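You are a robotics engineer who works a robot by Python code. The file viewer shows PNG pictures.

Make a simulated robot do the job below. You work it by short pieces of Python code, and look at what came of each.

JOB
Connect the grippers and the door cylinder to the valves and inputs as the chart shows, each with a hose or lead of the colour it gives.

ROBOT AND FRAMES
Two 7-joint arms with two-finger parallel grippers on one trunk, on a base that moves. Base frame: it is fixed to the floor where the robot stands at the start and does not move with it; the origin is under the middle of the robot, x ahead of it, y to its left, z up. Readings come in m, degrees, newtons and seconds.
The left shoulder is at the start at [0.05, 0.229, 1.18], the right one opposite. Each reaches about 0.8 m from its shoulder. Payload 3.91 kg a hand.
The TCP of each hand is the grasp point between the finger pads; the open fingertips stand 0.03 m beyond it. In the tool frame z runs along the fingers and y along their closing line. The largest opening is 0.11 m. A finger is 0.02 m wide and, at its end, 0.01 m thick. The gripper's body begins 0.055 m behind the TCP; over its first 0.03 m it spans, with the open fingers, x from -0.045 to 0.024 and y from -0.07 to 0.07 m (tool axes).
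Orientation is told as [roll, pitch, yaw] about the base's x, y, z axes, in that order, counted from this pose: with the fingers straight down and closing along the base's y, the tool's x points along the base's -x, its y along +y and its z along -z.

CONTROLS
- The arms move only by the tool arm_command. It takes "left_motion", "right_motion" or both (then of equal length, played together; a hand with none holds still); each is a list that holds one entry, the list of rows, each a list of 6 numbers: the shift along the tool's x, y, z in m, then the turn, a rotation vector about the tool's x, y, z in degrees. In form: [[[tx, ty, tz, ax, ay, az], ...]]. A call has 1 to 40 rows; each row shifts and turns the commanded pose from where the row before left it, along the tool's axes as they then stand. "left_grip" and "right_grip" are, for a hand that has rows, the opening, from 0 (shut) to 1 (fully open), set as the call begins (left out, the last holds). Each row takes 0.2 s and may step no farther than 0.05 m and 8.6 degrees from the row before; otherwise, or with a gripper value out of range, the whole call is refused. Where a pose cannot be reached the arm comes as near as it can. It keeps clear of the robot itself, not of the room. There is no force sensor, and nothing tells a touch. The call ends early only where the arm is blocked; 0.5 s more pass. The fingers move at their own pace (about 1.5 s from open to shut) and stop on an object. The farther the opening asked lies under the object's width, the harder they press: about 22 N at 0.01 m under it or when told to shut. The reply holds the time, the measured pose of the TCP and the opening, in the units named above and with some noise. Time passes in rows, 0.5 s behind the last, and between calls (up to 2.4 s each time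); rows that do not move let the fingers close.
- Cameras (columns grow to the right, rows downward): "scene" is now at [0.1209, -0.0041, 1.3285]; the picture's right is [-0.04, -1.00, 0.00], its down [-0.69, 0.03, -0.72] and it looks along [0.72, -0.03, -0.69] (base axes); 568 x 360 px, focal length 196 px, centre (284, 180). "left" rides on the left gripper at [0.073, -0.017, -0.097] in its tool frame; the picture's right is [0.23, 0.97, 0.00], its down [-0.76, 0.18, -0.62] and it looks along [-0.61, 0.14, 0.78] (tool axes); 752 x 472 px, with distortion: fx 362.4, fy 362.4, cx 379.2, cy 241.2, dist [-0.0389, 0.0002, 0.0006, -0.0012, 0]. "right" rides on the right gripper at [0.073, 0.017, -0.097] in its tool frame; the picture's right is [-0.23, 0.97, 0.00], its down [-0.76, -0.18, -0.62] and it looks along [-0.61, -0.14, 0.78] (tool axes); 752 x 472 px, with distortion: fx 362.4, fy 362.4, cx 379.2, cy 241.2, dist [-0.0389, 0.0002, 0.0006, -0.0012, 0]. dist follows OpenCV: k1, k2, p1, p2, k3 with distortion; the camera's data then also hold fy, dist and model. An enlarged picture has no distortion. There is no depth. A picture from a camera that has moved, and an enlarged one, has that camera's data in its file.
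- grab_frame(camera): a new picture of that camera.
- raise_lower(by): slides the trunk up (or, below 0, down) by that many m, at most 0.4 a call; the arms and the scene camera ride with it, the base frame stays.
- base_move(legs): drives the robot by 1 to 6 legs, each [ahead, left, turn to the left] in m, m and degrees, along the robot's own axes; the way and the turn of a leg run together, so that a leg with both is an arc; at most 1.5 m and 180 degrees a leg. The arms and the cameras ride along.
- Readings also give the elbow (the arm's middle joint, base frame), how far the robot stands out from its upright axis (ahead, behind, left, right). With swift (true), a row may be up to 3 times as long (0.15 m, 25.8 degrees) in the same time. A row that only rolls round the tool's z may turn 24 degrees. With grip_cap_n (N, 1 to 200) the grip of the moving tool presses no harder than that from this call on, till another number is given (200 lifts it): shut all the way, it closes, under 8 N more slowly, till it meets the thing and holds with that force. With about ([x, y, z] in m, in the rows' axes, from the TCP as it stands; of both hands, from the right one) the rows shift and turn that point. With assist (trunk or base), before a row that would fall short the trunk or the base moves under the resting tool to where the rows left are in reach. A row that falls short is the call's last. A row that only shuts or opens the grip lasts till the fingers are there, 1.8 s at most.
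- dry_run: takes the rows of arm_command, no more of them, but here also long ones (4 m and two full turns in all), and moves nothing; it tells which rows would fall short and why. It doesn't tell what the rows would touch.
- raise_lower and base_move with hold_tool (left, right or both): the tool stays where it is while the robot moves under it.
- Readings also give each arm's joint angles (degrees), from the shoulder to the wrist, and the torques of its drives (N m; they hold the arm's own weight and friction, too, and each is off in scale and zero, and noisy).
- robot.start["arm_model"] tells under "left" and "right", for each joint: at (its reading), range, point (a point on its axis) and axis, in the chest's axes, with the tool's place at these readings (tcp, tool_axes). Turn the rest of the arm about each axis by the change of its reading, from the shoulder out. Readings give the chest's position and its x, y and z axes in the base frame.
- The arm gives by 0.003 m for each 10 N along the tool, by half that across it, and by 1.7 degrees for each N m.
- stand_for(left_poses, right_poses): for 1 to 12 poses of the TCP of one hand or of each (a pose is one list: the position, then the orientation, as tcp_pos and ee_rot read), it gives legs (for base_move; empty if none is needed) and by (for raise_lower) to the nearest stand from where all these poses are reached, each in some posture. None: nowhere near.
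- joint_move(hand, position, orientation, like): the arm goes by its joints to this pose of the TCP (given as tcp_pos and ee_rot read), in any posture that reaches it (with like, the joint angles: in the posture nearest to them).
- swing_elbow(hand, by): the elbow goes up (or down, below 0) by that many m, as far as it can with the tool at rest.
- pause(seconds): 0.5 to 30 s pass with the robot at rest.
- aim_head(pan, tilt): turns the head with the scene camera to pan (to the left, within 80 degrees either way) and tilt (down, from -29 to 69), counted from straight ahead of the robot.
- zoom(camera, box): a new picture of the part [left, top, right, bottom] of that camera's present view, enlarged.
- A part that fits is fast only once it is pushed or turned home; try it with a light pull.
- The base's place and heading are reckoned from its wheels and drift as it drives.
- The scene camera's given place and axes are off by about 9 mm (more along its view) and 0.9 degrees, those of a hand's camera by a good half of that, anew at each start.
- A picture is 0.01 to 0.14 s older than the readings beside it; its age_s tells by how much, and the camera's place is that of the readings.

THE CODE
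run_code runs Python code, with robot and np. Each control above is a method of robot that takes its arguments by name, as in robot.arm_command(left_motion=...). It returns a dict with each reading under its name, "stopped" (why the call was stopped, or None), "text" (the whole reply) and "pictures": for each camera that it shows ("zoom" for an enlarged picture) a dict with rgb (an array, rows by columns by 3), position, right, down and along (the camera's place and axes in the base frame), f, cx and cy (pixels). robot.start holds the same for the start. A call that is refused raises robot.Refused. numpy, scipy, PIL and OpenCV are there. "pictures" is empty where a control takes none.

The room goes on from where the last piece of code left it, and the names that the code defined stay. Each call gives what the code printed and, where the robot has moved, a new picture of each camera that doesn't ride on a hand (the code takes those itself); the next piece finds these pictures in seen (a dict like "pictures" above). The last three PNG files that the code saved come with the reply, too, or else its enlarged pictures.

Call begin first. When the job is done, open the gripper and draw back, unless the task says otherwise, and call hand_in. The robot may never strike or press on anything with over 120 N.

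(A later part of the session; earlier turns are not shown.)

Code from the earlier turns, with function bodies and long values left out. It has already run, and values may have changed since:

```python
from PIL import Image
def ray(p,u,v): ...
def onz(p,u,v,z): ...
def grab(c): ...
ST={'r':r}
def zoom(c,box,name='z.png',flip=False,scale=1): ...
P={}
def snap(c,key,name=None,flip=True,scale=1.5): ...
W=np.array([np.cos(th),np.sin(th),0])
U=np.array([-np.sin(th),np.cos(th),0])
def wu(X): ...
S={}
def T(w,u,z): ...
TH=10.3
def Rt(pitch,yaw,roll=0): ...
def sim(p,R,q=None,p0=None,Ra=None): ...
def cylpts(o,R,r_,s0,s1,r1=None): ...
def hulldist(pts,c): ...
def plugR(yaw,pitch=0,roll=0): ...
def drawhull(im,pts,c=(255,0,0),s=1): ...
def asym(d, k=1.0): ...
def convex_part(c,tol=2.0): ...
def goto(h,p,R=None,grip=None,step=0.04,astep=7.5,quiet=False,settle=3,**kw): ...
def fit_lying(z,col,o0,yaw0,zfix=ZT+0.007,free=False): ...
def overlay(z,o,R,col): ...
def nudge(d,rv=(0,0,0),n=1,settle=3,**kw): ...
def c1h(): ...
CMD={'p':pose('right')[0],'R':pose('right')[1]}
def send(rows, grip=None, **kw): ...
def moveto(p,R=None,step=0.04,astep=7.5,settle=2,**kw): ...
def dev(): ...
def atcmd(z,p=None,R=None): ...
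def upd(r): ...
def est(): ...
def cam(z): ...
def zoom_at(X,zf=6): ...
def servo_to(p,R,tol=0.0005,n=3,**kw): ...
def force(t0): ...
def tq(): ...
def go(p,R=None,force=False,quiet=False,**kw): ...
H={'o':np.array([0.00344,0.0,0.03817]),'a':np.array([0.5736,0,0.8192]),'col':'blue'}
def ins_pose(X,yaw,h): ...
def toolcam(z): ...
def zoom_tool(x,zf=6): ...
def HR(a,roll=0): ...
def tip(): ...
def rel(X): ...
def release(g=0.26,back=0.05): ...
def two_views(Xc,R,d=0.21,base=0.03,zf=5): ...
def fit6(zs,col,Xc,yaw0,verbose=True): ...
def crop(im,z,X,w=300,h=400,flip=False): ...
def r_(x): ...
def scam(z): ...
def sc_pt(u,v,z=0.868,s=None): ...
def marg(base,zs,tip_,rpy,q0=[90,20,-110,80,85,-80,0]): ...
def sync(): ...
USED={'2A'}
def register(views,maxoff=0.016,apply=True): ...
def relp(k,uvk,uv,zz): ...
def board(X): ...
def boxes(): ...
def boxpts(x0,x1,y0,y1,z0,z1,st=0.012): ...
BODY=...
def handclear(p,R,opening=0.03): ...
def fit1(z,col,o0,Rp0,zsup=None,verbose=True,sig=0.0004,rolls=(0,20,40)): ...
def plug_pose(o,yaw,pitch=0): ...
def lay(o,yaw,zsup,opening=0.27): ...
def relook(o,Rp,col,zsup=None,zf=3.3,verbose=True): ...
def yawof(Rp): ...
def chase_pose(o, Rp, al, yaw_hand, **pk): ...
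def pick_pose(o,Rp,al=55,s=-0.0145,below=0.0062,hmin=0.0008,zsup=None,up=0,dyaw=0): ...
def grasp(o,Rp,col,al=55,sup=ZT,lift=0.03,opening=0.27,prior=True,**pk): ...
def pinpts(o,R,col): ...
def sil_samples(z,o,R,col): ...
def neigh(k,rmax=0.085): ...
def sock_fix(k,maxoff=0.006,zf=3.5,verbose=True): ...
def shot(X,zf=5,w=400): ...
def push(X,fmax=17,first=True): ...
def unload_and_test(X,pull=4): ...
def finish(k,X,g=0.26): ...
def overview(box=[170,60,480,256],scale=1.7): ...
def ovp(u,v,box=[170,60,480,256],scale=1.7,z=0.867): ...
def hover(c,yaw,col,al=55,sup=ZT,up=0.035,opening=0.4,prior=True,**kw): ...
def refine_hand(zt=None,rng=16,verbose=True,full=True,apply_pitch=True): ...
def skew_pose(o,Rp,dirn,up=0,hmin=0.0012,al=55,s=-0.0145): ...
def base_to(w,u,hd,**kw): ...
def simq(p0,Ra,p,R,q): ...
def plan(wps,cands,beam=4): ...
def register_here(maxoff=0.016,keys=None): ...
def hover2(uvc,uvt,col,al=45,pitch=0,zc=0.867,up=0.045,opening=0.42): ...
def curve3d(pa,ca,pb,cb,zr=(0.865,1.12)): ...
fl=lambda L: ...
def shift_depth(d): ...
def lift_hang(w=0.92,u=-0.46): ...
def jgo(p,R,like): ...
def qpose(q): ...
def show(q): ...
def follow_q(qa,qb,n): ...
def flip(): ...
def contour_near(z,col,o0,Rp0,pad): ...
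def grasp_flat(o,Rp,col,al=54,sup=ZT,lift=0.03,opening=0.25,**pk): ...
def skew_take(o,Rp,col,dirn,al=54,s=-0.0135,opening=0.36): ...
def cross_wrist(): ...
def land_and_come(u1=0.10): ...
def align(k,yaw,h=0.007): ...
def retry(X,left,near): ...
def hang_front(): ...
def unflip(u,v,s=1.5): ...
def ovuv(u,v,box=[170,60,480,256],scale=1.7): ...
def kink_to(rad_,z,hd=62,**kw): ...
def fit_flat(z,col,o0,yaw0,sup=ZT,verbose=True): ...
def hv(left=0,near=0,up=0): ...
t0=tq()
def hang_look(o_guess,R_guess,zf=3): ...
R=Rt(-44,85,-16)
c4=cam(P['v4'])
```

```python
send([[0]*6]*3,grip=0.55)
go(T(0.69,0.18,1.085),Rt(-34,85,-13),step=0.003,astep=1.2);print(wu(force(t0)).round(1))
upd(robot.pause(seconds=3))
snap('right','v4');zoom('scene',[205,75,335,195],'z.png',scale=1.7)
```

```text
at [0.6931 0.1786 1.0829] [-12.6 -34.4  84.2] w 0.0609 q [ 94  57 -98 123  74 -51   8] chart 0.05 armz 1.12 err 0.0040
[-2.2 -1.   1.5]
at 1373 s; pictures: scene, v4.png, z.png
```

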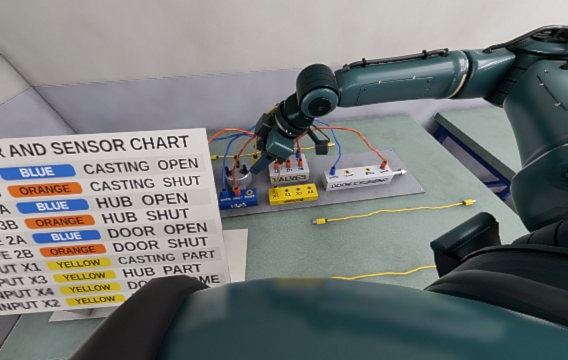

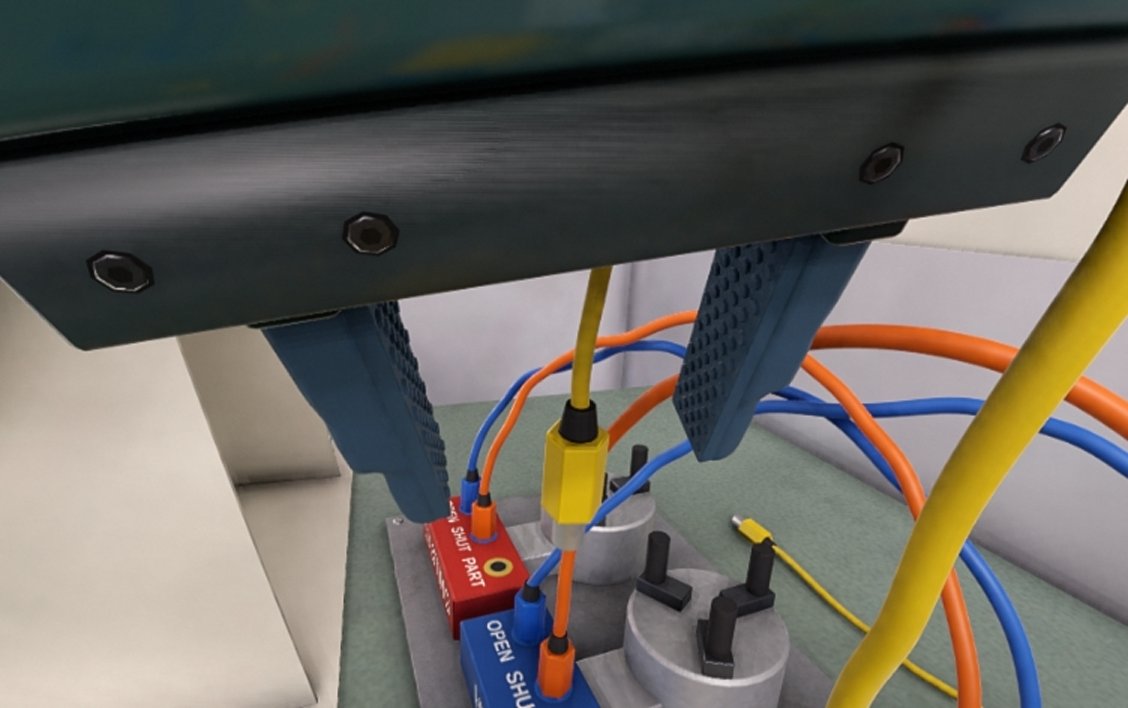

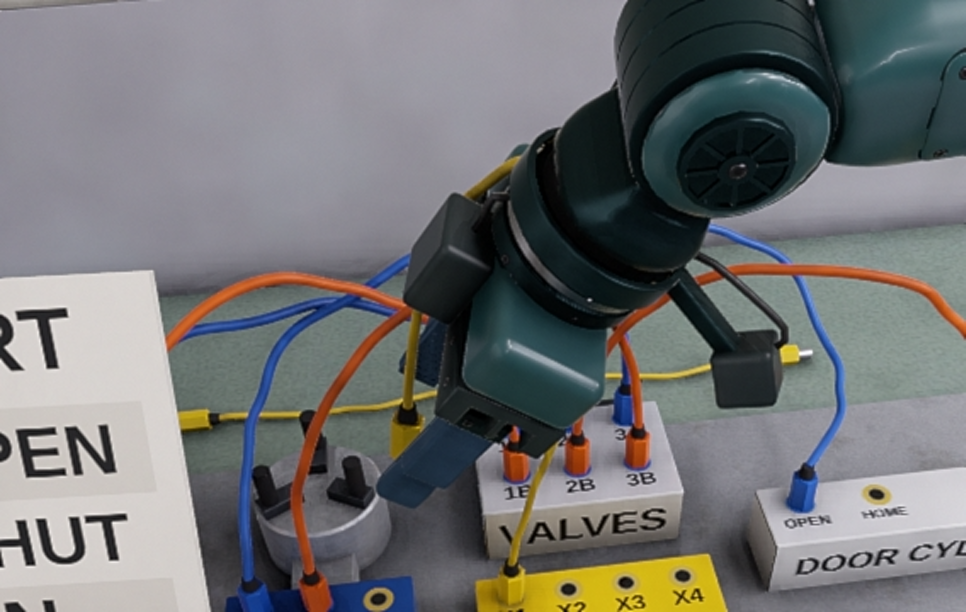

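```python
c4=cam(P['v4'])
o1,R1=hang_look(onz(c4,*unflip(570,515),1.035),plugR(85+TH,85))
```

```text
centre [0.7046 0.1973 1.0518] yaw(table) 73.3 pitch(down+) 80.3 roll 1.0 low 1.0388 res 0.34
tool [ 6.3  0.7 48.7] [0.42 0.17 0.89]
at 1373 s; pictures: m.png
```

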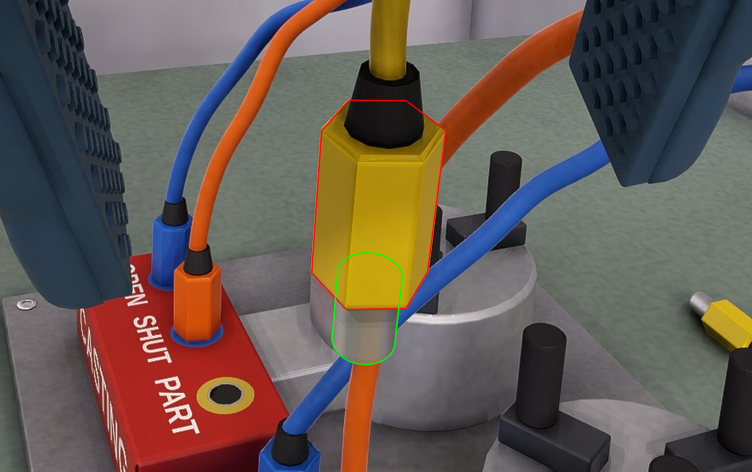

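```python
go(CMD['p']+[0,0,0.011],Rt(-35,85,-13),step=0.002,astep=1)
upd(robot.pause(seconds=3))
o1,R1=hang_look(o1+[0,0,0.022],R1)
```

```text
at [0.6928 0.1792 1.0944] [-12.7 -35.5  84.2] w 0.0609 q [ 95  57 -97 124  76 -51   8] chart 0.05 armz 1.13 err 0.0034
centre [0.6975 0.1985 1.0773] yaw(table) 79.9 pitch(down+) 78.2 roll 0.8 low 1.0641 res 0.29
tool [-1.   5.5 36.5] [0.4  0.19 0.9 ]
at 1377 s; pictures: scene, m.png
```

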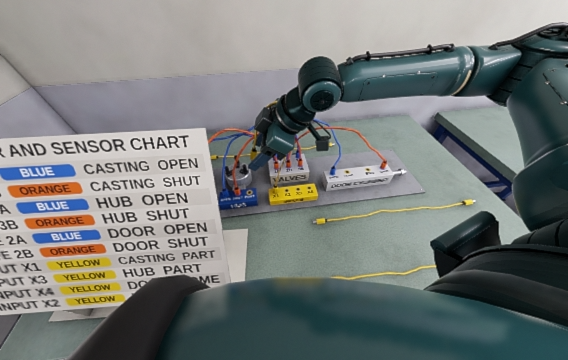

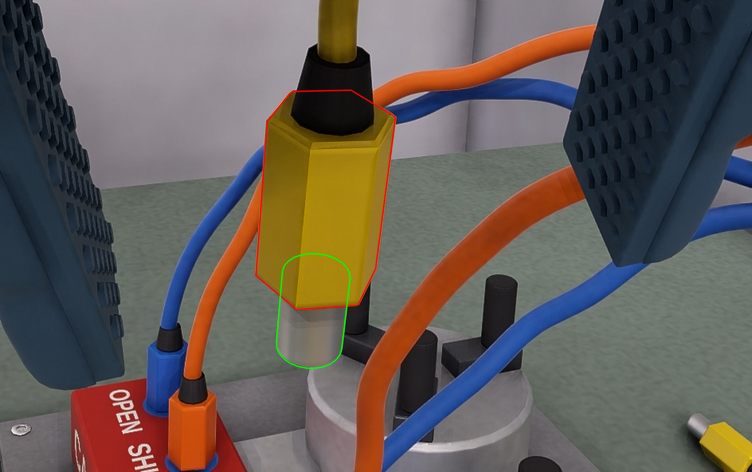

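```python
go(CMD['p']+[0,0,-0.001],Rt(-37,85,-11.5),step=0.002,astep=0.5)
upd(robot.pause(seconds=3))
o1,R1=hang_look(o1,R1);pe,Re=est();cc=Re.T@(o1-0.012*R1[:,0]-pe);print(cc*1000)
```

```text
at [0.6926 0.1794 1.0937] [-10.9 -37.2  83.9] w 0.0609 q [ 94  58 -97 123  78 -49   6] chart 0.05 armz 1.13 err 0.0030
centre [0.6992 0.1918 1.072 ] yaw(table) 78.5 pitch(down+) 79.1 roll -0.7 low 1.0589 res 0.31
tool [ 7.8  1.6 36.4] [0.44 0.15 0.88]
[ 2.49419808 -0.22921461 25.77545548]
at 1382 s; pictures: scene, m.png
```

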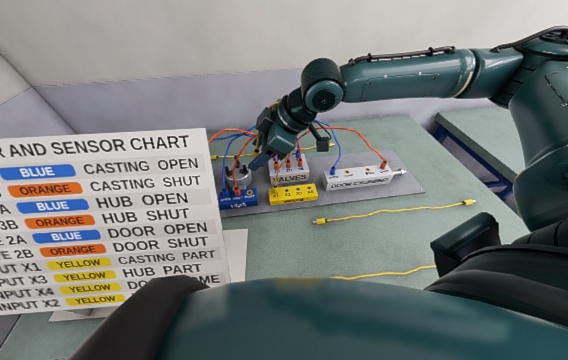

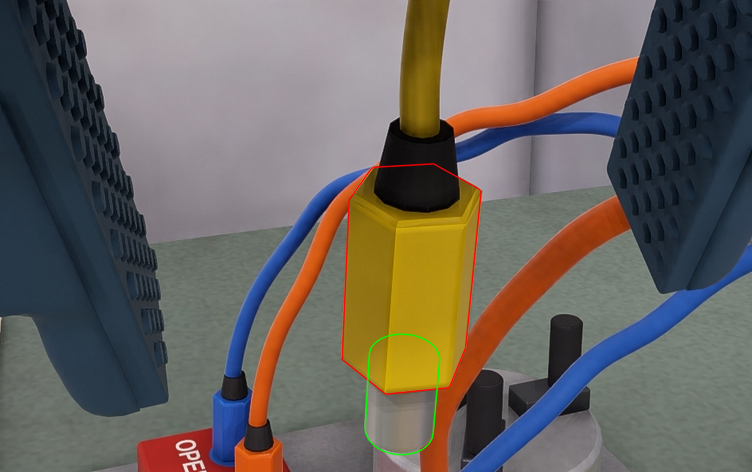

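```python
upd(robot.pause(seconds=3))
o1,R1=hang_look(o1,R1);pe,Re=est();cc=Re.T@(o1-0.012*R1[:,0]-pe);a=Re.T@R1[:,0];print(cc*1000)
if abs(cc[0])<0.007 and abs(cc[1])<0.005 and 0.023<cc[2]<0.031:
    send([[0]*6],grip=0.2,grip_cap_n=6);send([[0]*6]*2)
    send([[0]*6],grip=0,grip_cap_n=6);r=send([[0]*6]*3,grip=0,grip_cap_n=200);r=send([[0]*6]*2);print('width',r['right_gripper_width'])
    cc[1]=0;a[1]=0;a/=np.linalg.norm(a);H.update(o=cc+0.012*a,a=a,col='yellow',roll=0)
    im=refine_hand(apply_pitch=False);Image.fromarray(im[::-1,::-1]).save('m.png')
```

```text
centre [0.6992 0.1909 1.0712] yaw(table) 78.7 pitch(down+) 79.3 roll -0.4 low 1.0582 res 0.31
tool [ 9.   1.4 36.4] [0.45 0.15 0.88]
[ 3.60112871 -0.38293492 25.85419759]
width 0.0147
in-hand shift along 1.34 lateral -0.63 mm, pitch 1 roll 0 score 8.7 [ 9.6 -0.6 37.8] lean 26.9
at 1392 s; pictures: scene, m.png
```

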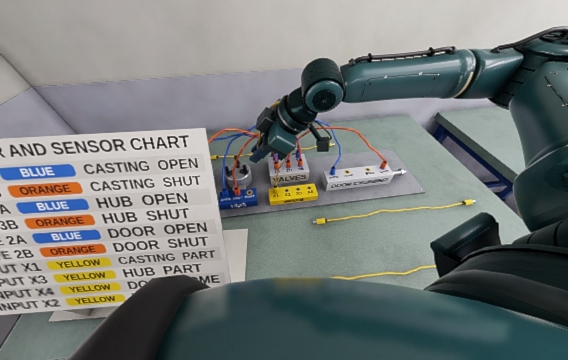

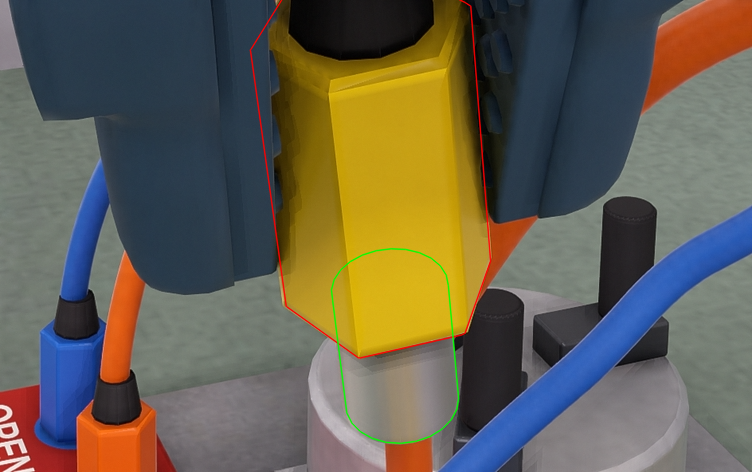

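```python
print(BODY.shape,BODY.min(0),BODY.max(0))
go(T(0.685,0.19,1.03),Rt(-30,95,0),step=0.006,astep=2)
snap('right','v4');overview([130,40,440,236])
```

```text
(639, 3) [-0.055 -0.068 -0.23 ] [ 0.1    0.068 -0.055]
at [0.6878 0.1887 1.0318] [  0.1 -29.9  94.5] w 0.0147 q [ 89  51 -98 110  98 -53 -24] chart 0.06 armz 1.08 err 0.0035
at 1394 s; pictures: scene, v4.png, ov.png
```

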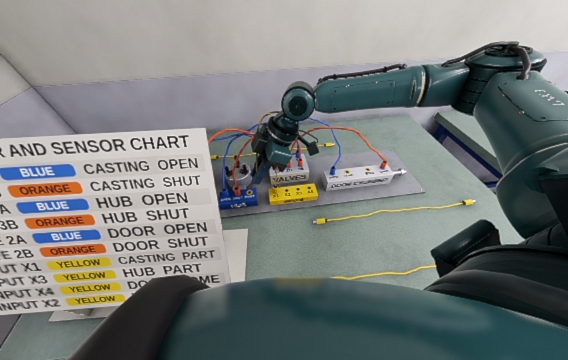

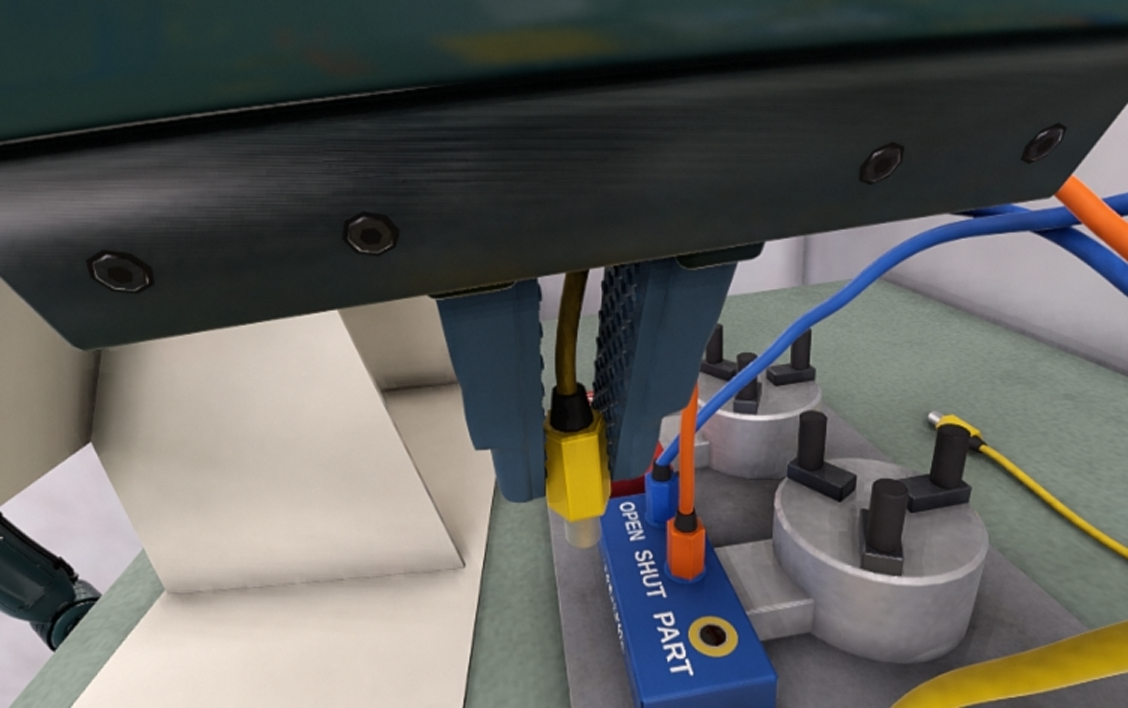

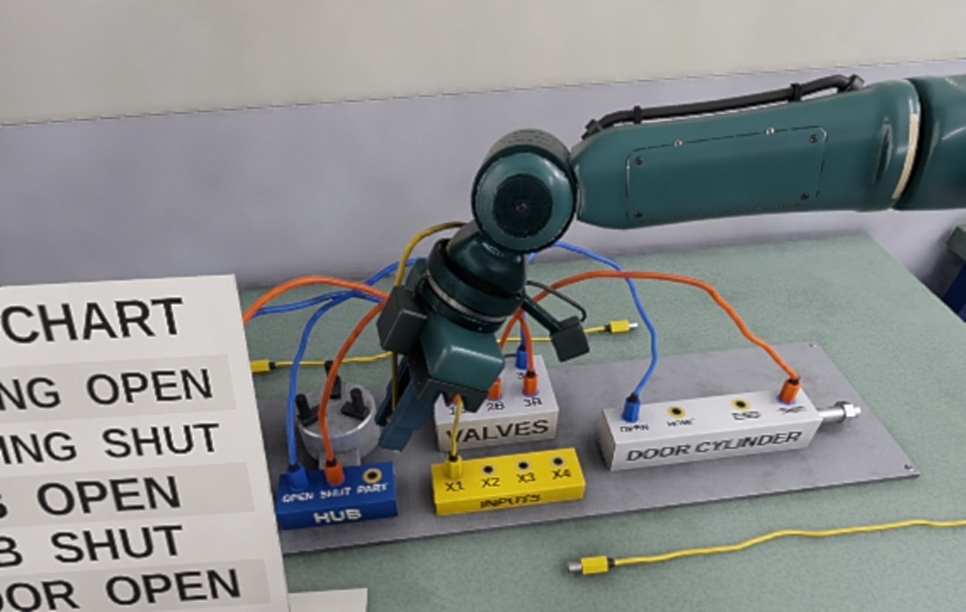

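```python
c4=cam(P['v4'])
A=onz(c4,*unflip(464,567),0.868);B=onz(c4,*unflip(166,593),0.868);print(wu(A),wu(B))
def on_u(c,uv,u):
    o_,d=ray(c,*uv);return o_+d*(u-o_@U)/(d@U)
for uv in [(400,430),(340,312),(92,442),(101,350)]: print(uv,wu(on_u(c4,unflip(*uv),wu(A)[1])))
print('base back edge',wu(onz(c4,*unflip(465,700),0.868)),wu(onz(c4,*unflip(495,490),0.868)))
# board's right edge from the scene camera
sc=scam(seen['scene'])
for uv in [(206,128),(214,190),(224,270)]:
    for u_ in (0.24,0.26): print(uv,wu(on_u(sc,uv,u_)))
```

```text
[0.6302 0.3212 0.868 ] [0.4595 0.3378 0.868 ]
(400, 430) [0.6155 0.3212 0.9571]
(340, 312) [0.6029 0.3212 1.0189]
(92, 442) [0.4753 0.3212 0.9749]
(101, 350) [0.4977 0.3212 1.0177]
base back edge [0.6336 0.244  0.868 ] [0.6479 0.3863 0.868 ]
(206, 128) [0.5617 0.24   1.2417]
(206, 128) [0.6311 0.26   1.1992]
(214, 190) [0.5044 0.24   1.1917]
(214, 190) [0.5557 0.26   1.1335]
(224, 270) [0.4305 0.24   1.1292]
(224, 270) [0.4583 0.26   1.051 ]
at 1394 s; pictures: none, as the robot has not moved
```

```python
def chart_d(X):
    w,u,z=X@W,X@U,X[2]
    wf=0.415+max(0,z-0.98)*0.6; dz=max(z-1.245,0)
    d1=np.array([max((wf-w)*0.86,(w-min(wf+0.035,0.585))*0.86,0),max(0.24-u,u-0.68,0),dz])
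    wb=0.635-0.18*(min(z,1.245)-0.868)
    d2=np.array([max((wf-w)*0.86,w-wb,0),max(0.312-u,u-0.62,0),dz])
    return min(np.linalg.norm(d1),np.linalg.norm(d2))
for yw in (35,45,55,65):
    p,R=ins_pose(S['cP'],yw,-0.012);print(yw,handclear(p,R,0.026),sim(p,R))
for p,R in [(T(0.70,0.315,0.98),Rt(-27,50)),(T(0.68,0.28,0.985),Rt(-25,45)),(T(0.665,0.24,0.985),Rt(-22,45)),(T(0.65,0.19,0.99),Rt(-20,45)),(T(0.62,0.12,1.0),Rt(-20,45))]:
    print(wu(p),sim(p,R),'wing',wu(p+R@[0,-0.07,-0.09]))
```

```text
35 {'body': [(41, 'hS'), (42, 'hO'), (45, 'chucks')], 'fingers': [(0, 'cS'), (6, 'hubcast'), (10, 'chucks')]} {'q': array([ 74.,  11., -95.,  81.,  52., -64.,  60.]), 'err': np.float64(0.0), 'margin': 34, 'chart': np.float64(0.01), 'armz': np.float64(0.982)}
45 {'body': [(37, 'chucks'), (41, 'hO'), (41, 'hS')], 'fingers': [(1, 'cS'), (6, 'hubcast'), (9, 'chucks')]} {'q': array([ 75.,  13., -97.,  81.,  57., -59.,  49.]), 'err': np.float64(0.0), 'margin': 36, 'chart': np.float64(0.023), 'armz': np.float64(0.982)}
55 {'body': [(30, 'chucks'), (41, 'hO'), (44, 'hS')], 'fingers': [(6, 'cS'), (6, 'hubcast'), (8, 'chucks')]} {'q': array([ 76.,  15., -97.,  81.,  62., -55.,  36.]), 'err': np.float64(0.0), 'margin': 38, 'chart': np.float64(0.029), 'armz': np.float64(0.982)}
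65 {'body': [(29, 'chucks'), (41, 'hO'), (47, 'hS')], 'fingers': [(6, 'hubcast'), (7, 'chucks'), (9, 'cS')]} {'q': array([ 76.,  16., -96.,  79.,  69., -52.,  21.]), 'err': np.float64(0.0), 'margin': 38, 'chart': np.float64(0.034), 'armz': np.float64(0.982)}
[0.7   0.315 0.98 ] {'q': array([ 80.,  23., -97.,  99.,  59., -62.,  50.]), 'err': np.float64(0.0), 'margin': 35, 'chart': np.float64(0.004), 'armz': np.float64(1.027)} wing [0.7274 0.2387 1.0602]
[0.68  0.28  0.985] {'q': array([ 81.,  28., -97., 107.,  58., -67.,  58.]), 'err': np.float64(0.0), 'margin': 32, 'chart': np.float64(0.005), 'armz': np.float64(1.033)} wing [0.7026 0.2036 1.0666]
[0.665 0.24  0.985] {'q': array([ 80.,  34., -96., 114.,  59., -70.,  57.]), 'err': np.float64(0.0), 'margin': 29, 'chart': np.float64(0.015), 'armz': np.float64(1.036)} wing [0.6907 0.1667 1.0684]
[0.65 0.19 0.99] {'q': array([ 81.,  43., -97., 122.,  61., -71.,  55.]), 'err': np.float64(0.0), 'margin': 22, 'chart': np.float64(0.047), 'armz': np.float64(1.042)} wing [0.6777 0.1187 1.0746]
[0.62 0.12 1.  ] {'q': array([ 80.,  59., -96., 135.,  60., -71.,  53.]), 'err': np.float64(0.0), 'margin': 9, 'chart': np.float64(0.083), 'armz': np.float64(1.052)} wing [0.6477 0.0487 1.0846]
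at 1394 s; pictures: none, as the robot has not moved
```

```python
p,R=ins_pose(S['cP'],66,-0.012);s_=sim(p,R);print(wu(p),s_,handclear(p,R,0.026));q=s_['q']
X1t=S['X1']+[0,0,0.034];cPt=S['cP']+[0,0,0.034]
WD=[(p-0.03*R[:,2]+[0,0,0.002],R),(T(0.708,0.312,0.968),Rt(-36,70)),(T(0.685,0.285,0.962),Rt(-42,68)),(T(0.662,0.255,0.958),Rt(-44,62)),(T(0.635,0.22,0.958),Rt(-42,58)),(T(0.61,0.15,0.98),Rt(-36,55))]
p0,Ra=p,R
for p,R in WD:
    s_=sim(p,R,q,p0,Ra);q=s_['q'];p0,Ra=p,R;cr=p+R@[-0.01,-0.055,-0.125];hc=handclear(p,R,0.026)
    print(wu(p),s_['chart'],s_['margin'],'wing',wu(p+R@[0,-0.07,-0.1]),'L %.3f'%(np.linalg.norm(cr-X1t)+np.linalg.norm(cr-cPt)),hc['body'][0],hc['fingers'][0])
```

```text
[0.7339 0.3529 0.935 ] {'q': array([ 76.,  16., -96.,  79.,  69., -52.,  19.]), 'err': np.float64(0.0), 'margin': 38, 'chart': np.float64(0.034), 'armz': np.float64(0.982)} {'body': [(29, 'chucks'), (41, 'hO'), (48, 'hS')], 'fingers': [(6, 'chucks'), (6, 'hubcast'), (9, 'cS')]}
[0.7284 0.3405 0.9638] 0.035 41 wing [0.774  0.2708 1.053 ] L 0.374 (58, 'chucks') (14, 'chucks')
[0.708 0.312 0.968] 0.025 46 wing [0.7537 0.2328 1.0489] L 0.364 (57, 'chucks') (5, 'hO')
[0.685 0.285 0.962] 0.016 36 wing [0.7248 0.1967 1.0363] L 0.358 (60, 'chucks') (15, 'hO')
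[0.662 0.255 0.958] 0.027 26 wing [0.6912 0.1608 1.0299] L 0.386 (62, 'X1') (33, 'hS')
[0.635 0.22  0.958] 0.047 18 wing [0.6589 0.1262 1.0323] L 0.442 (78, 'X1') (55, 'hubcast')
[0.61 0.15 0.98] 0.061 6 wing [0.6336 0.0617 1.0609] L 0.568 (133, 'X1') (82, 'X1')
at 1394 s; pictures: none, as the robot has not moved
```

```python
go(T(0.70,0.26,1.015),Rt(-30,82),step=0.008,astep=3)
go(T(0.718,0.32,1.0),Rt(-28,74),step=0.008,astep=3)
p,R=ins_pose(S['cP'],68,0.03);go(p,R,step=0.008)
im=refine_hand(apply_pitch=False)
snap('right','v4');overview([130,40,440,236])
```

```text
at [0.7024 0.26   1.015 ] [  0.5 -30.1  80.9] w 0.0147 q [  88   38 -101  103   86  -48    2] chart 0.06 armz 1.06 err 0.0024
at [0.722  0.3195 1.    ] [  0.4 -28.3  73.3] w 0.0147 q [  88   24 -102   91   82  -49   13] chart 0.04 armz 1.05 err 0.0041
at [0.7391 0.3514 0.978 ] [  0.4 -27.2  67.2] w 0.0147 q [  85   17 -103   81   80  -49   18] chart 0.05 armz 1.02 err 0.0052
in-hand shift along 0.05 lateral 0.16 mm, pitch 0 roll -3 score 9.1 [ 9.7 -0.5 37.8] lean 26.9
at 1401 s; pictures: scene, v4.png, ov.png
```

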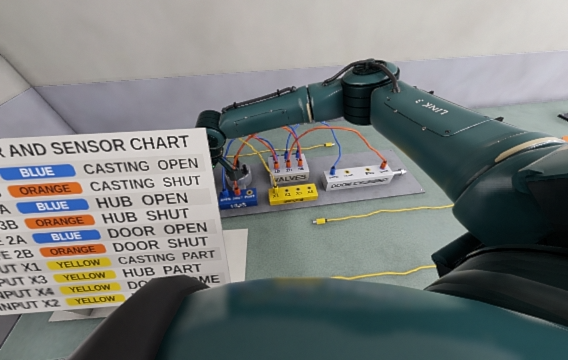

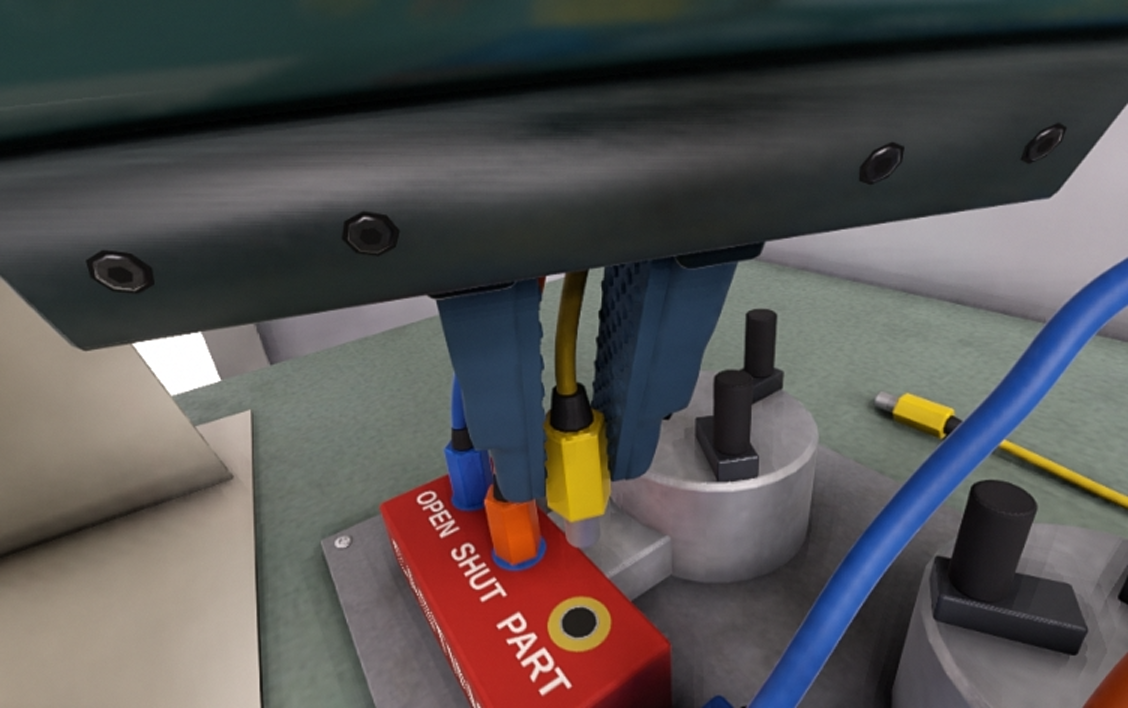

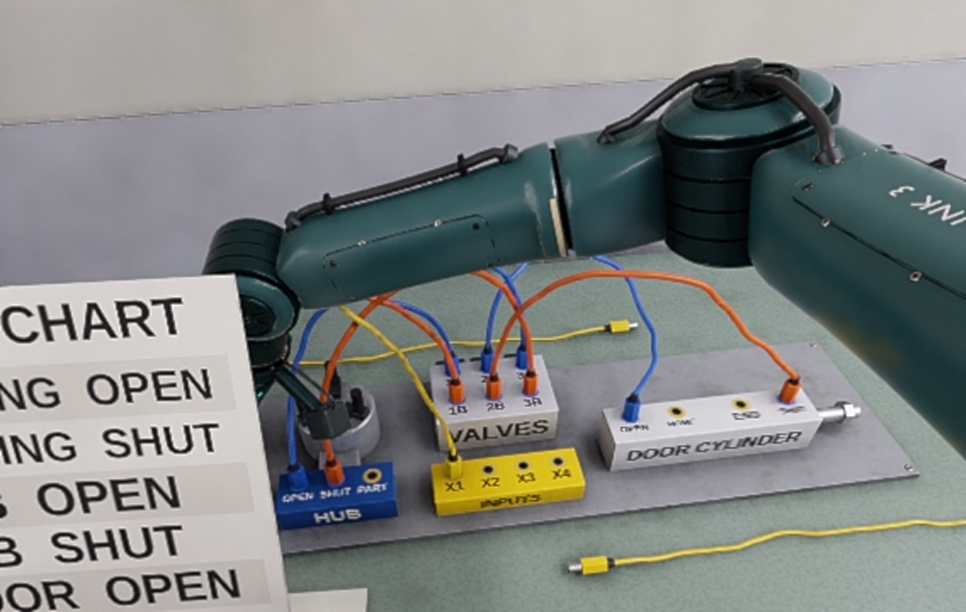

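```python
X=align('cP',68,h=0.009);ok=push(X);print(ok)
```

```text
{'body': [(29, 'chucks'), (41, 'hO'), (48, 'hS')], 'fingers': [(6, 'hubcast'), (8, 'chucks'), (9, 'cS')]}
seen ['cP'] shift [0.4 0.8 0. ] res 0.0 tip-socket [-0.1  0.  15.7]
shift [1.  0.6 0. ] tip-socket [ 0.1 -0.2  8.8]
depth/force 0.1/1 2.3/1 4.2/2 5.3/4 7.7/4 8.1/5 9.5/7 10.1/9 10.5/12 14.6/10 F [-1.9  1.6 10.3] rel [  0.9   1.6 -14.6] w 0.0147
True
at 1413 s; pictures: scene, m.png
```

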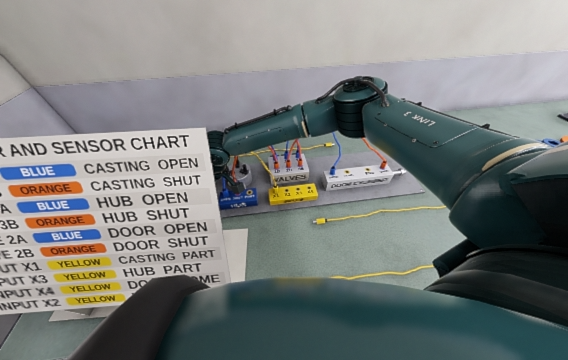

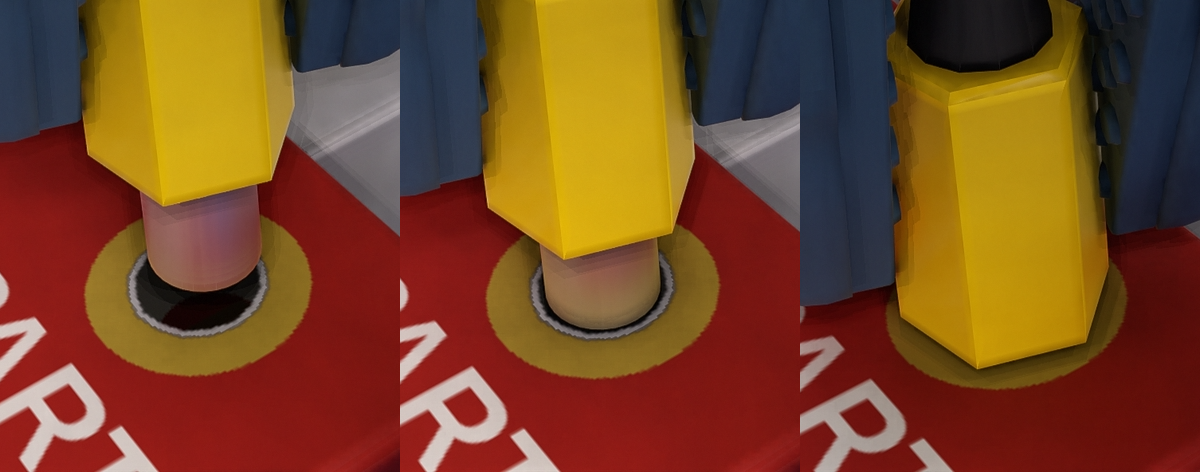

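```python
for i in range(4):
    moveto(CMD['p']+[0,0,-0.002]);F=force(ST['t0']);print(rel(X),F[2].round(1))
    if F[2]>15.5:break
held=unload_and_test(X)
if held:
    release(0.24,back=0.032);USED.add('cP')
snap('right','v4')
```

```text
[  0.3   1.9 -15.2] 10.7
[  0.5   2.  -13.6] 14.9
[ -0.    2.3 -13.6] 17.9
pull test 13.5/11 13.9/3 13.4/1 13.5/-1 13.8/-2 14.9/-5 HELD
at 1426 s; pictures: scene, v4.png
```

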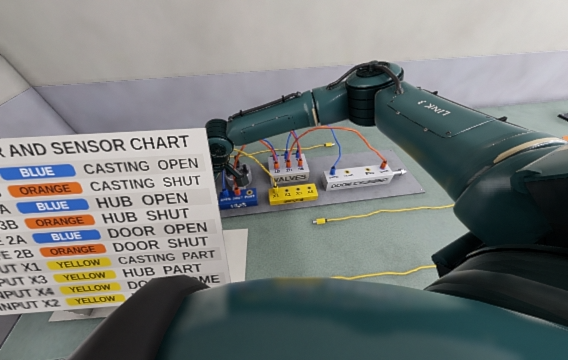

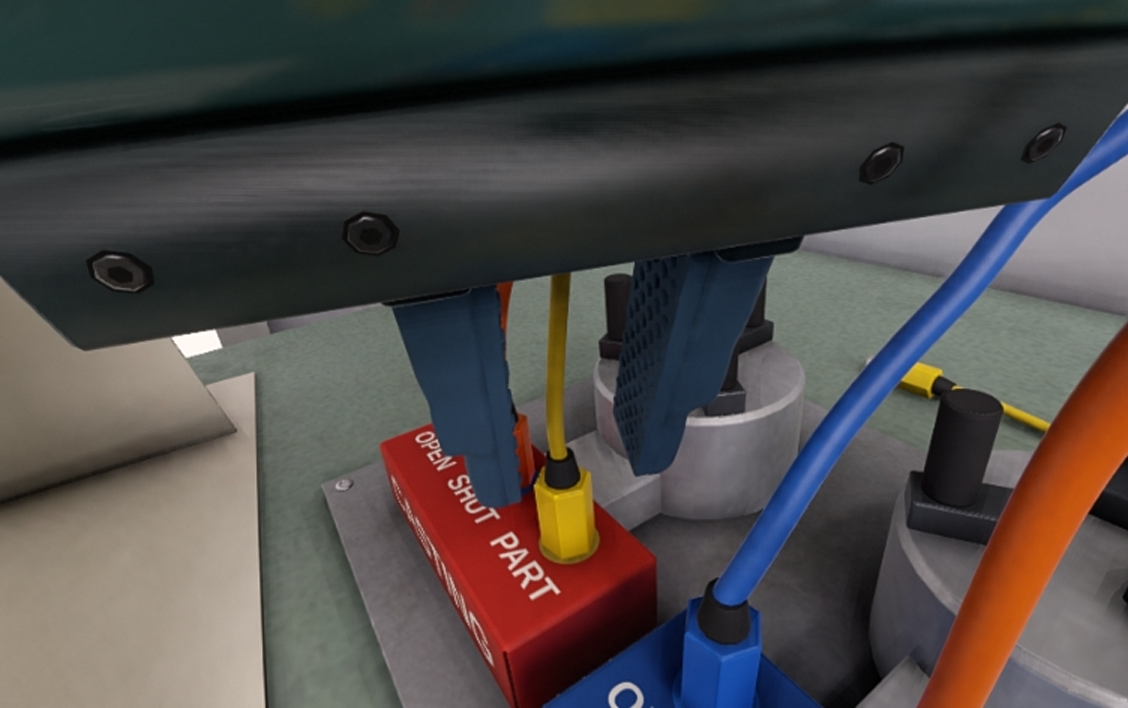

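```python
t0=tq()
def step_to(p,R,**kw):
    s_=sim(p,R)
    if s_['chart']<0.014 or s_['err']>0.003: raise Exception(str(s_))
    r=go(p,R,force=True,step=0.005,astep=1.5,**kw);print('F',wu(force(t0)).round(1));return r
step_to(T(0.716,0.316,0.974),Rt(-34,70))
im1=grab('right')['rgb'][::-1,::-1].copy()
step_to(T(0.698,0.292,0.968),Rt(-40,70),grip=0.08)
snap('right','v4');Image.fromarray(im1).save('m.png');zoom('scene',[185,95,315,215],'z.png',scale=1.7)
```

```text
at [0.7177 0.315  0.9734] [  0.6 -34.   68.7] w 0.0268 q [  84   27 -104   95   70  -42   24] chart 0.03 armz 1.01 err 0.0020
F [ 0.4 -0.  -0.4]
at [0.6998 0.292  0.9667] [  0.4 -39.9  69. ] w 0.0097 q [  80   34 -104  104   57  -37   32] chart 0.03 armz 1.00 err 0.0023
F [ 1.6  0.5 -0.3]
at 1429 s; pictures: scene, v4.png, m.png, z.png
```

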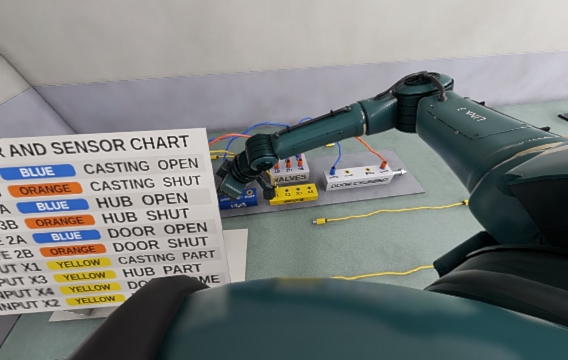

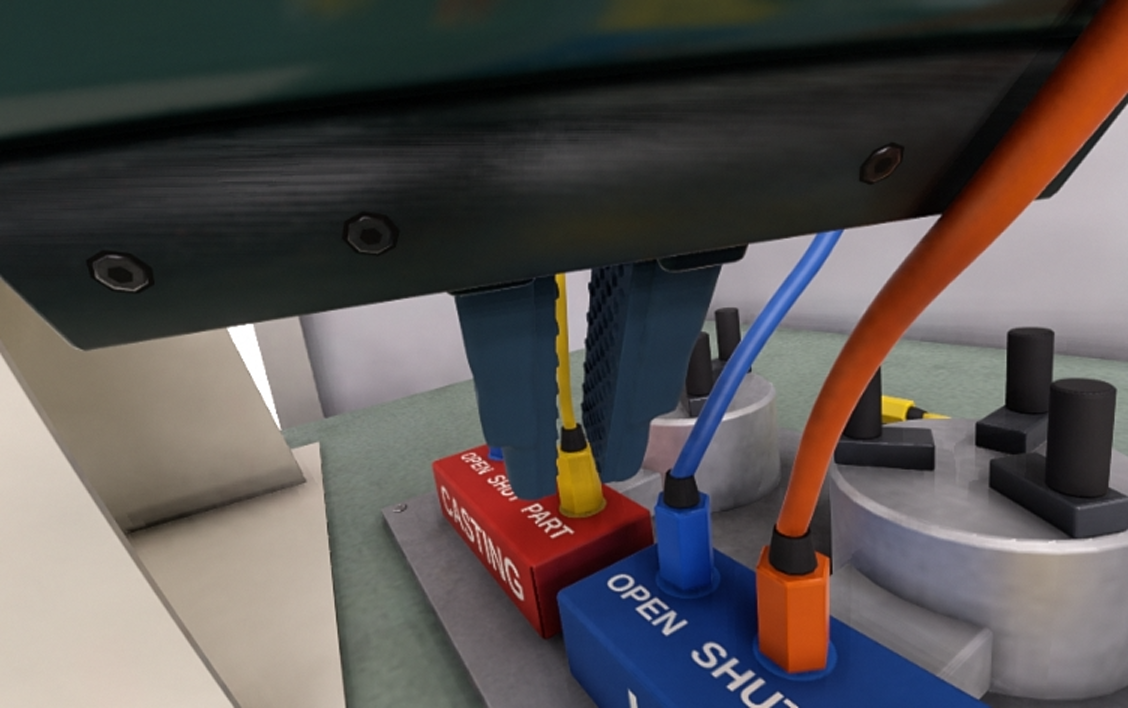

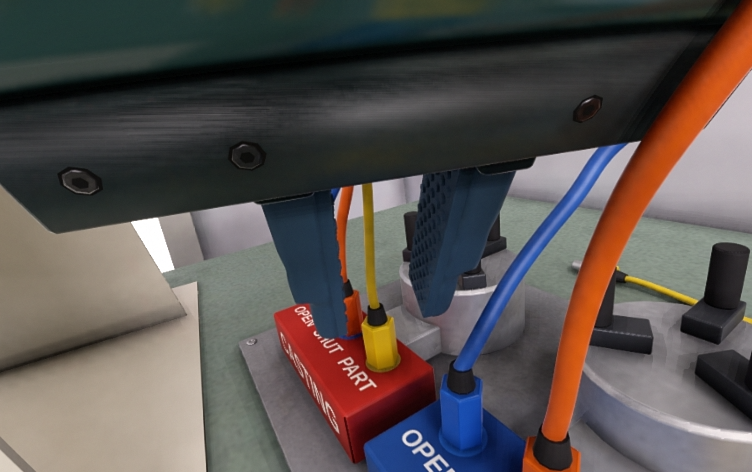

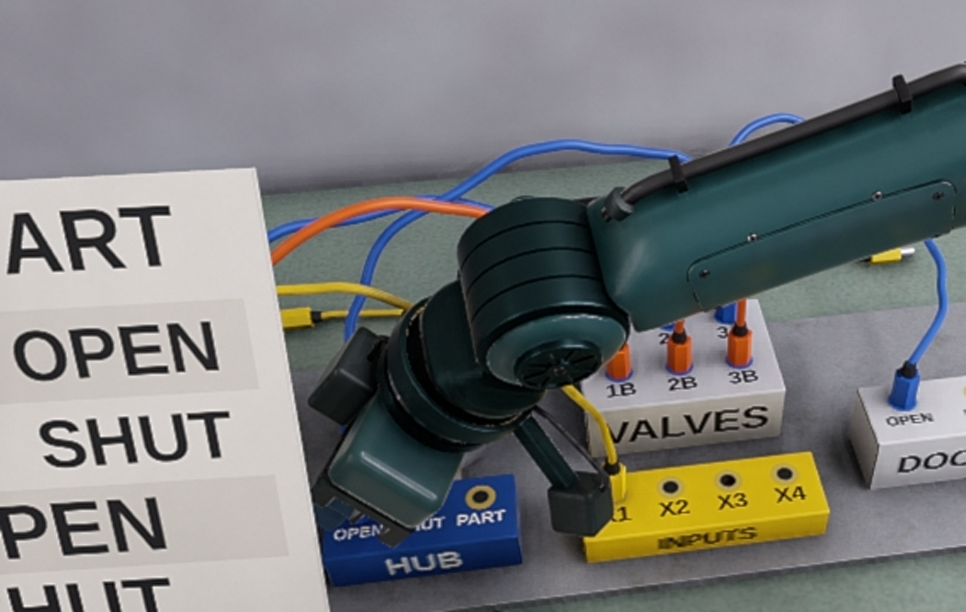

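```python
step_to(T(0.678,0.268,0.960),Rt(-44,66))
zoom('scene',[185,95,315,215],'m.png',scale=1.2)
step_to(T(0.658,0.248,0.955),Rt(-44,61))
snap('right','v4',scale=1);zoom('scene',[185,95,315,215],'z.png',scale=1.7)
```

```text
at [0.6803 0.2691 0.9608] [  0.1 -43.9  65.4] w 0.0097 q [  74   40 -101  112   41  -38   43] chart 0.03 armz 0.99 err 0.0027
F [ 3.5  2.6 -1.3]
at [0.6593 0.248  0.9548] [ -0.1 -44.   60.6] w 0.0097 q [ 69  44 -98 119  31 -45  52] chart 0.04 armz 0.98 err 0.0013
F [ 4.6  4.2 -2.6]
at 1433 s; pictures: scene, m.png, v4.png, z.png
```

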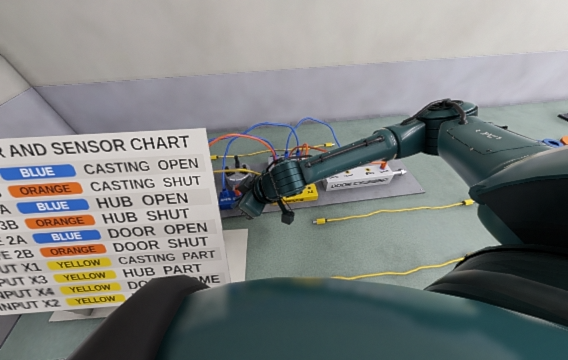

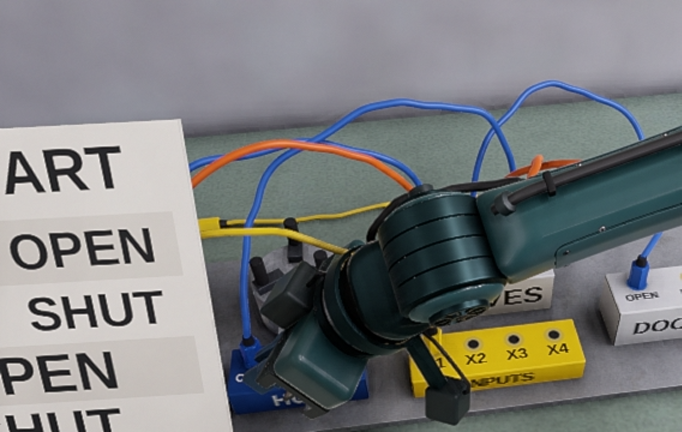

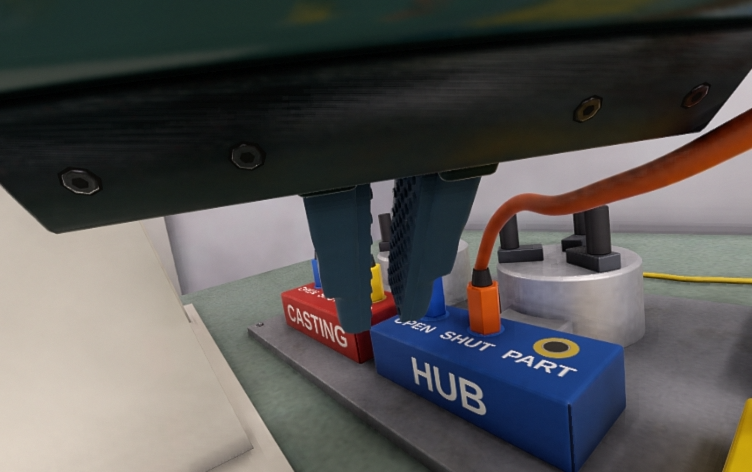

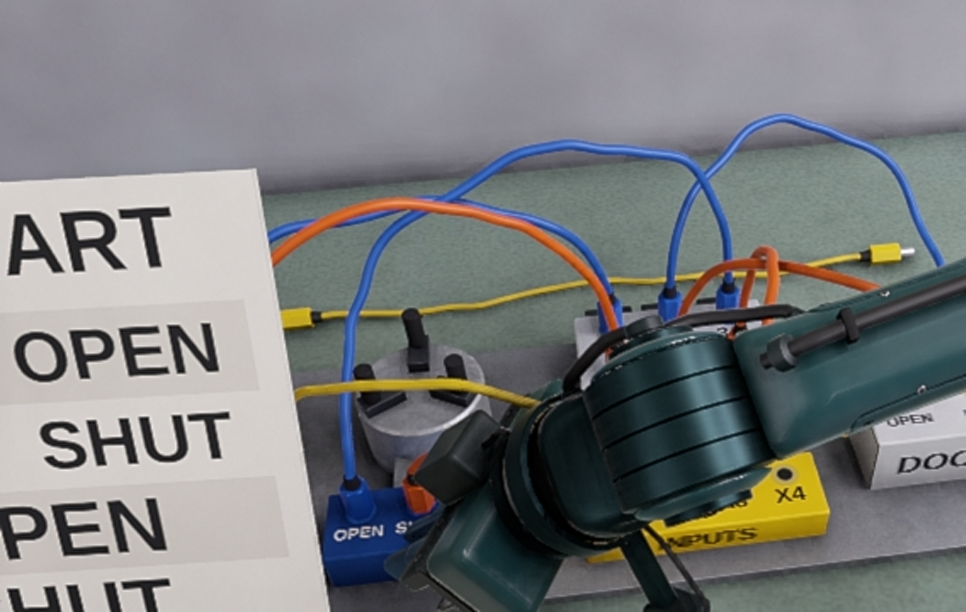

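```python
t0=tq()
print(sim(T(0.625,0.232,0.925),Rt(-42,66)),handclear(T(0.625,0.232,0.925),Rt(-42,66),0.01))
step_to(T(0.645,0.245,0.93),Rt(-42,64))
zoom('scene',[185,115,315,235],'m.png',scale=1.2)
step_to(T(0.62,0.232,0.925),Rt(-42,66))
snap('right','v4',scale=1);zoom('scene',[185,115,315,235],'z.png',scale=1.7)
```

```text
{'q': array([ 63.,  46., -99., 121.,  29., -43.,  46.]), 'err': np.float64(0.0), 'margin': 23, 'chart': np.float64(0.041), 'armz': np.float64(0.955)} {'body': [(58, 'X1'), (68, 'inputs'), (68, 'table')], 'fingers': [(36, 'table'), (38, 'plate'), (59, 'hubcast')]}
at [0.6469 0.2458 0.9307] [  0.4 -42.3  62.9] w 0.0097 q [  68   43 -101  118   30  -42   51] chart 0.04 armz 0.96 err 0.0022
F [ 1.4  2.1 -1.6]
at [0.6221 0.2326 0.9254] [  0.3 -41.9  65.3] w 0.0097 q [  66   46 -102  122   27  -43   50] chart 0.05 armz 0.96 err 0.0022
F [ 0.6  0.2 -0.1]
at 1437 s; pictures: scene, m.png, v4.png, z.png
```

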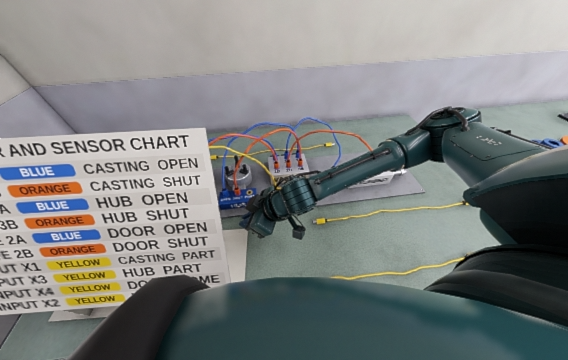

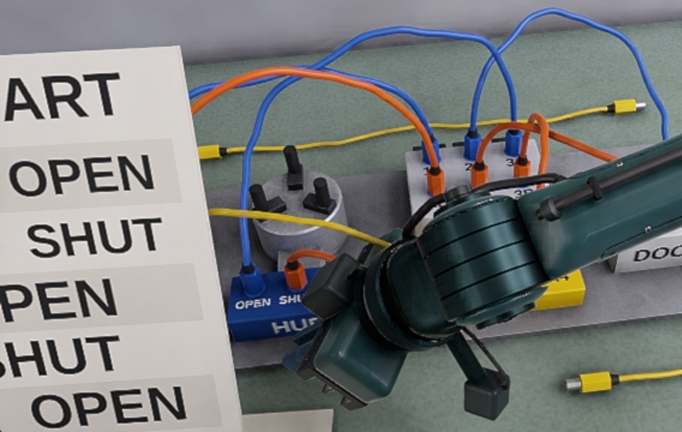

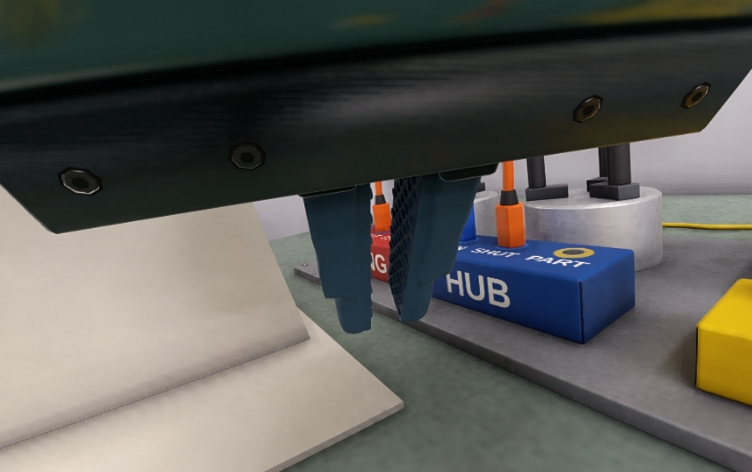

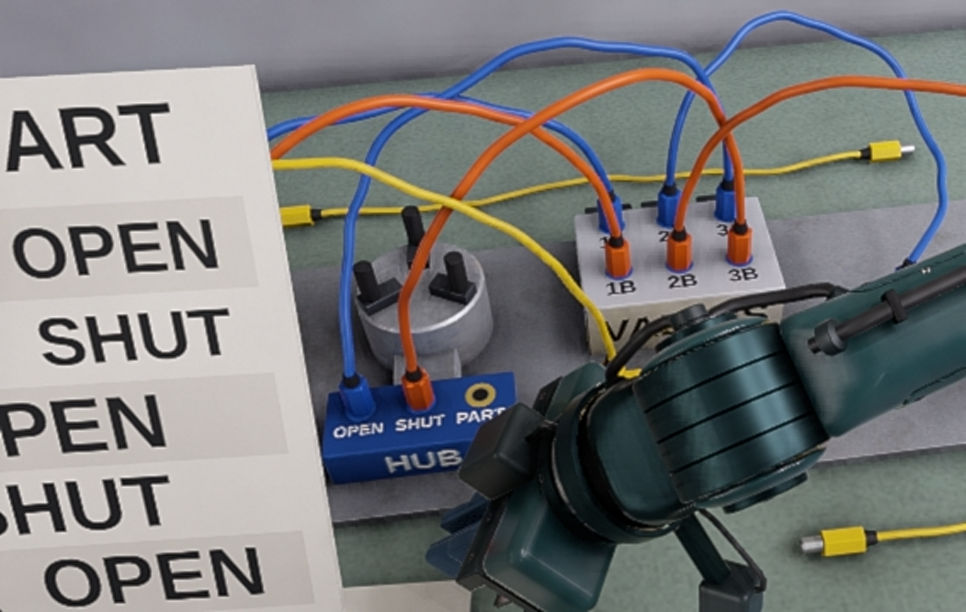

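```python
go(T(0.615,0.17,0.95),Rt(-32,66),step=0.01,astep=3)
go(T(0.615,0.08,1.0),Rt(-20,62),step=0.012,astep=3)
go(T(0.62,-0.05,1.03),Rt(-10,50),step=0.02,astep=5,grip=0.4)
overview([150,70,420,240])
```

```text
at [0.6146 0.171  0.9508] [  0.4 -32.3  65.2] w 0.0097 q [  77   55 -107  130   44  -47   41] chart 0.08 armz 0.99 err 0.0013
at [0.6159 0.0802 1.0005] [  0.3 -20.3  61.3] w 0.0097 q [  88   70 -106  136   69  -60   25] chart 0.13 armz 1.05 err 0.0010
at [ 0.6184 -0.0498  1.0277] [  0.1 -10.2  49.5] w 0.0439 q [  92   92 -100  135   82  -74   11] chart 0.24 armz 1.08 err 0.0028
at 1443 s; pictures: scene, ov.png
```

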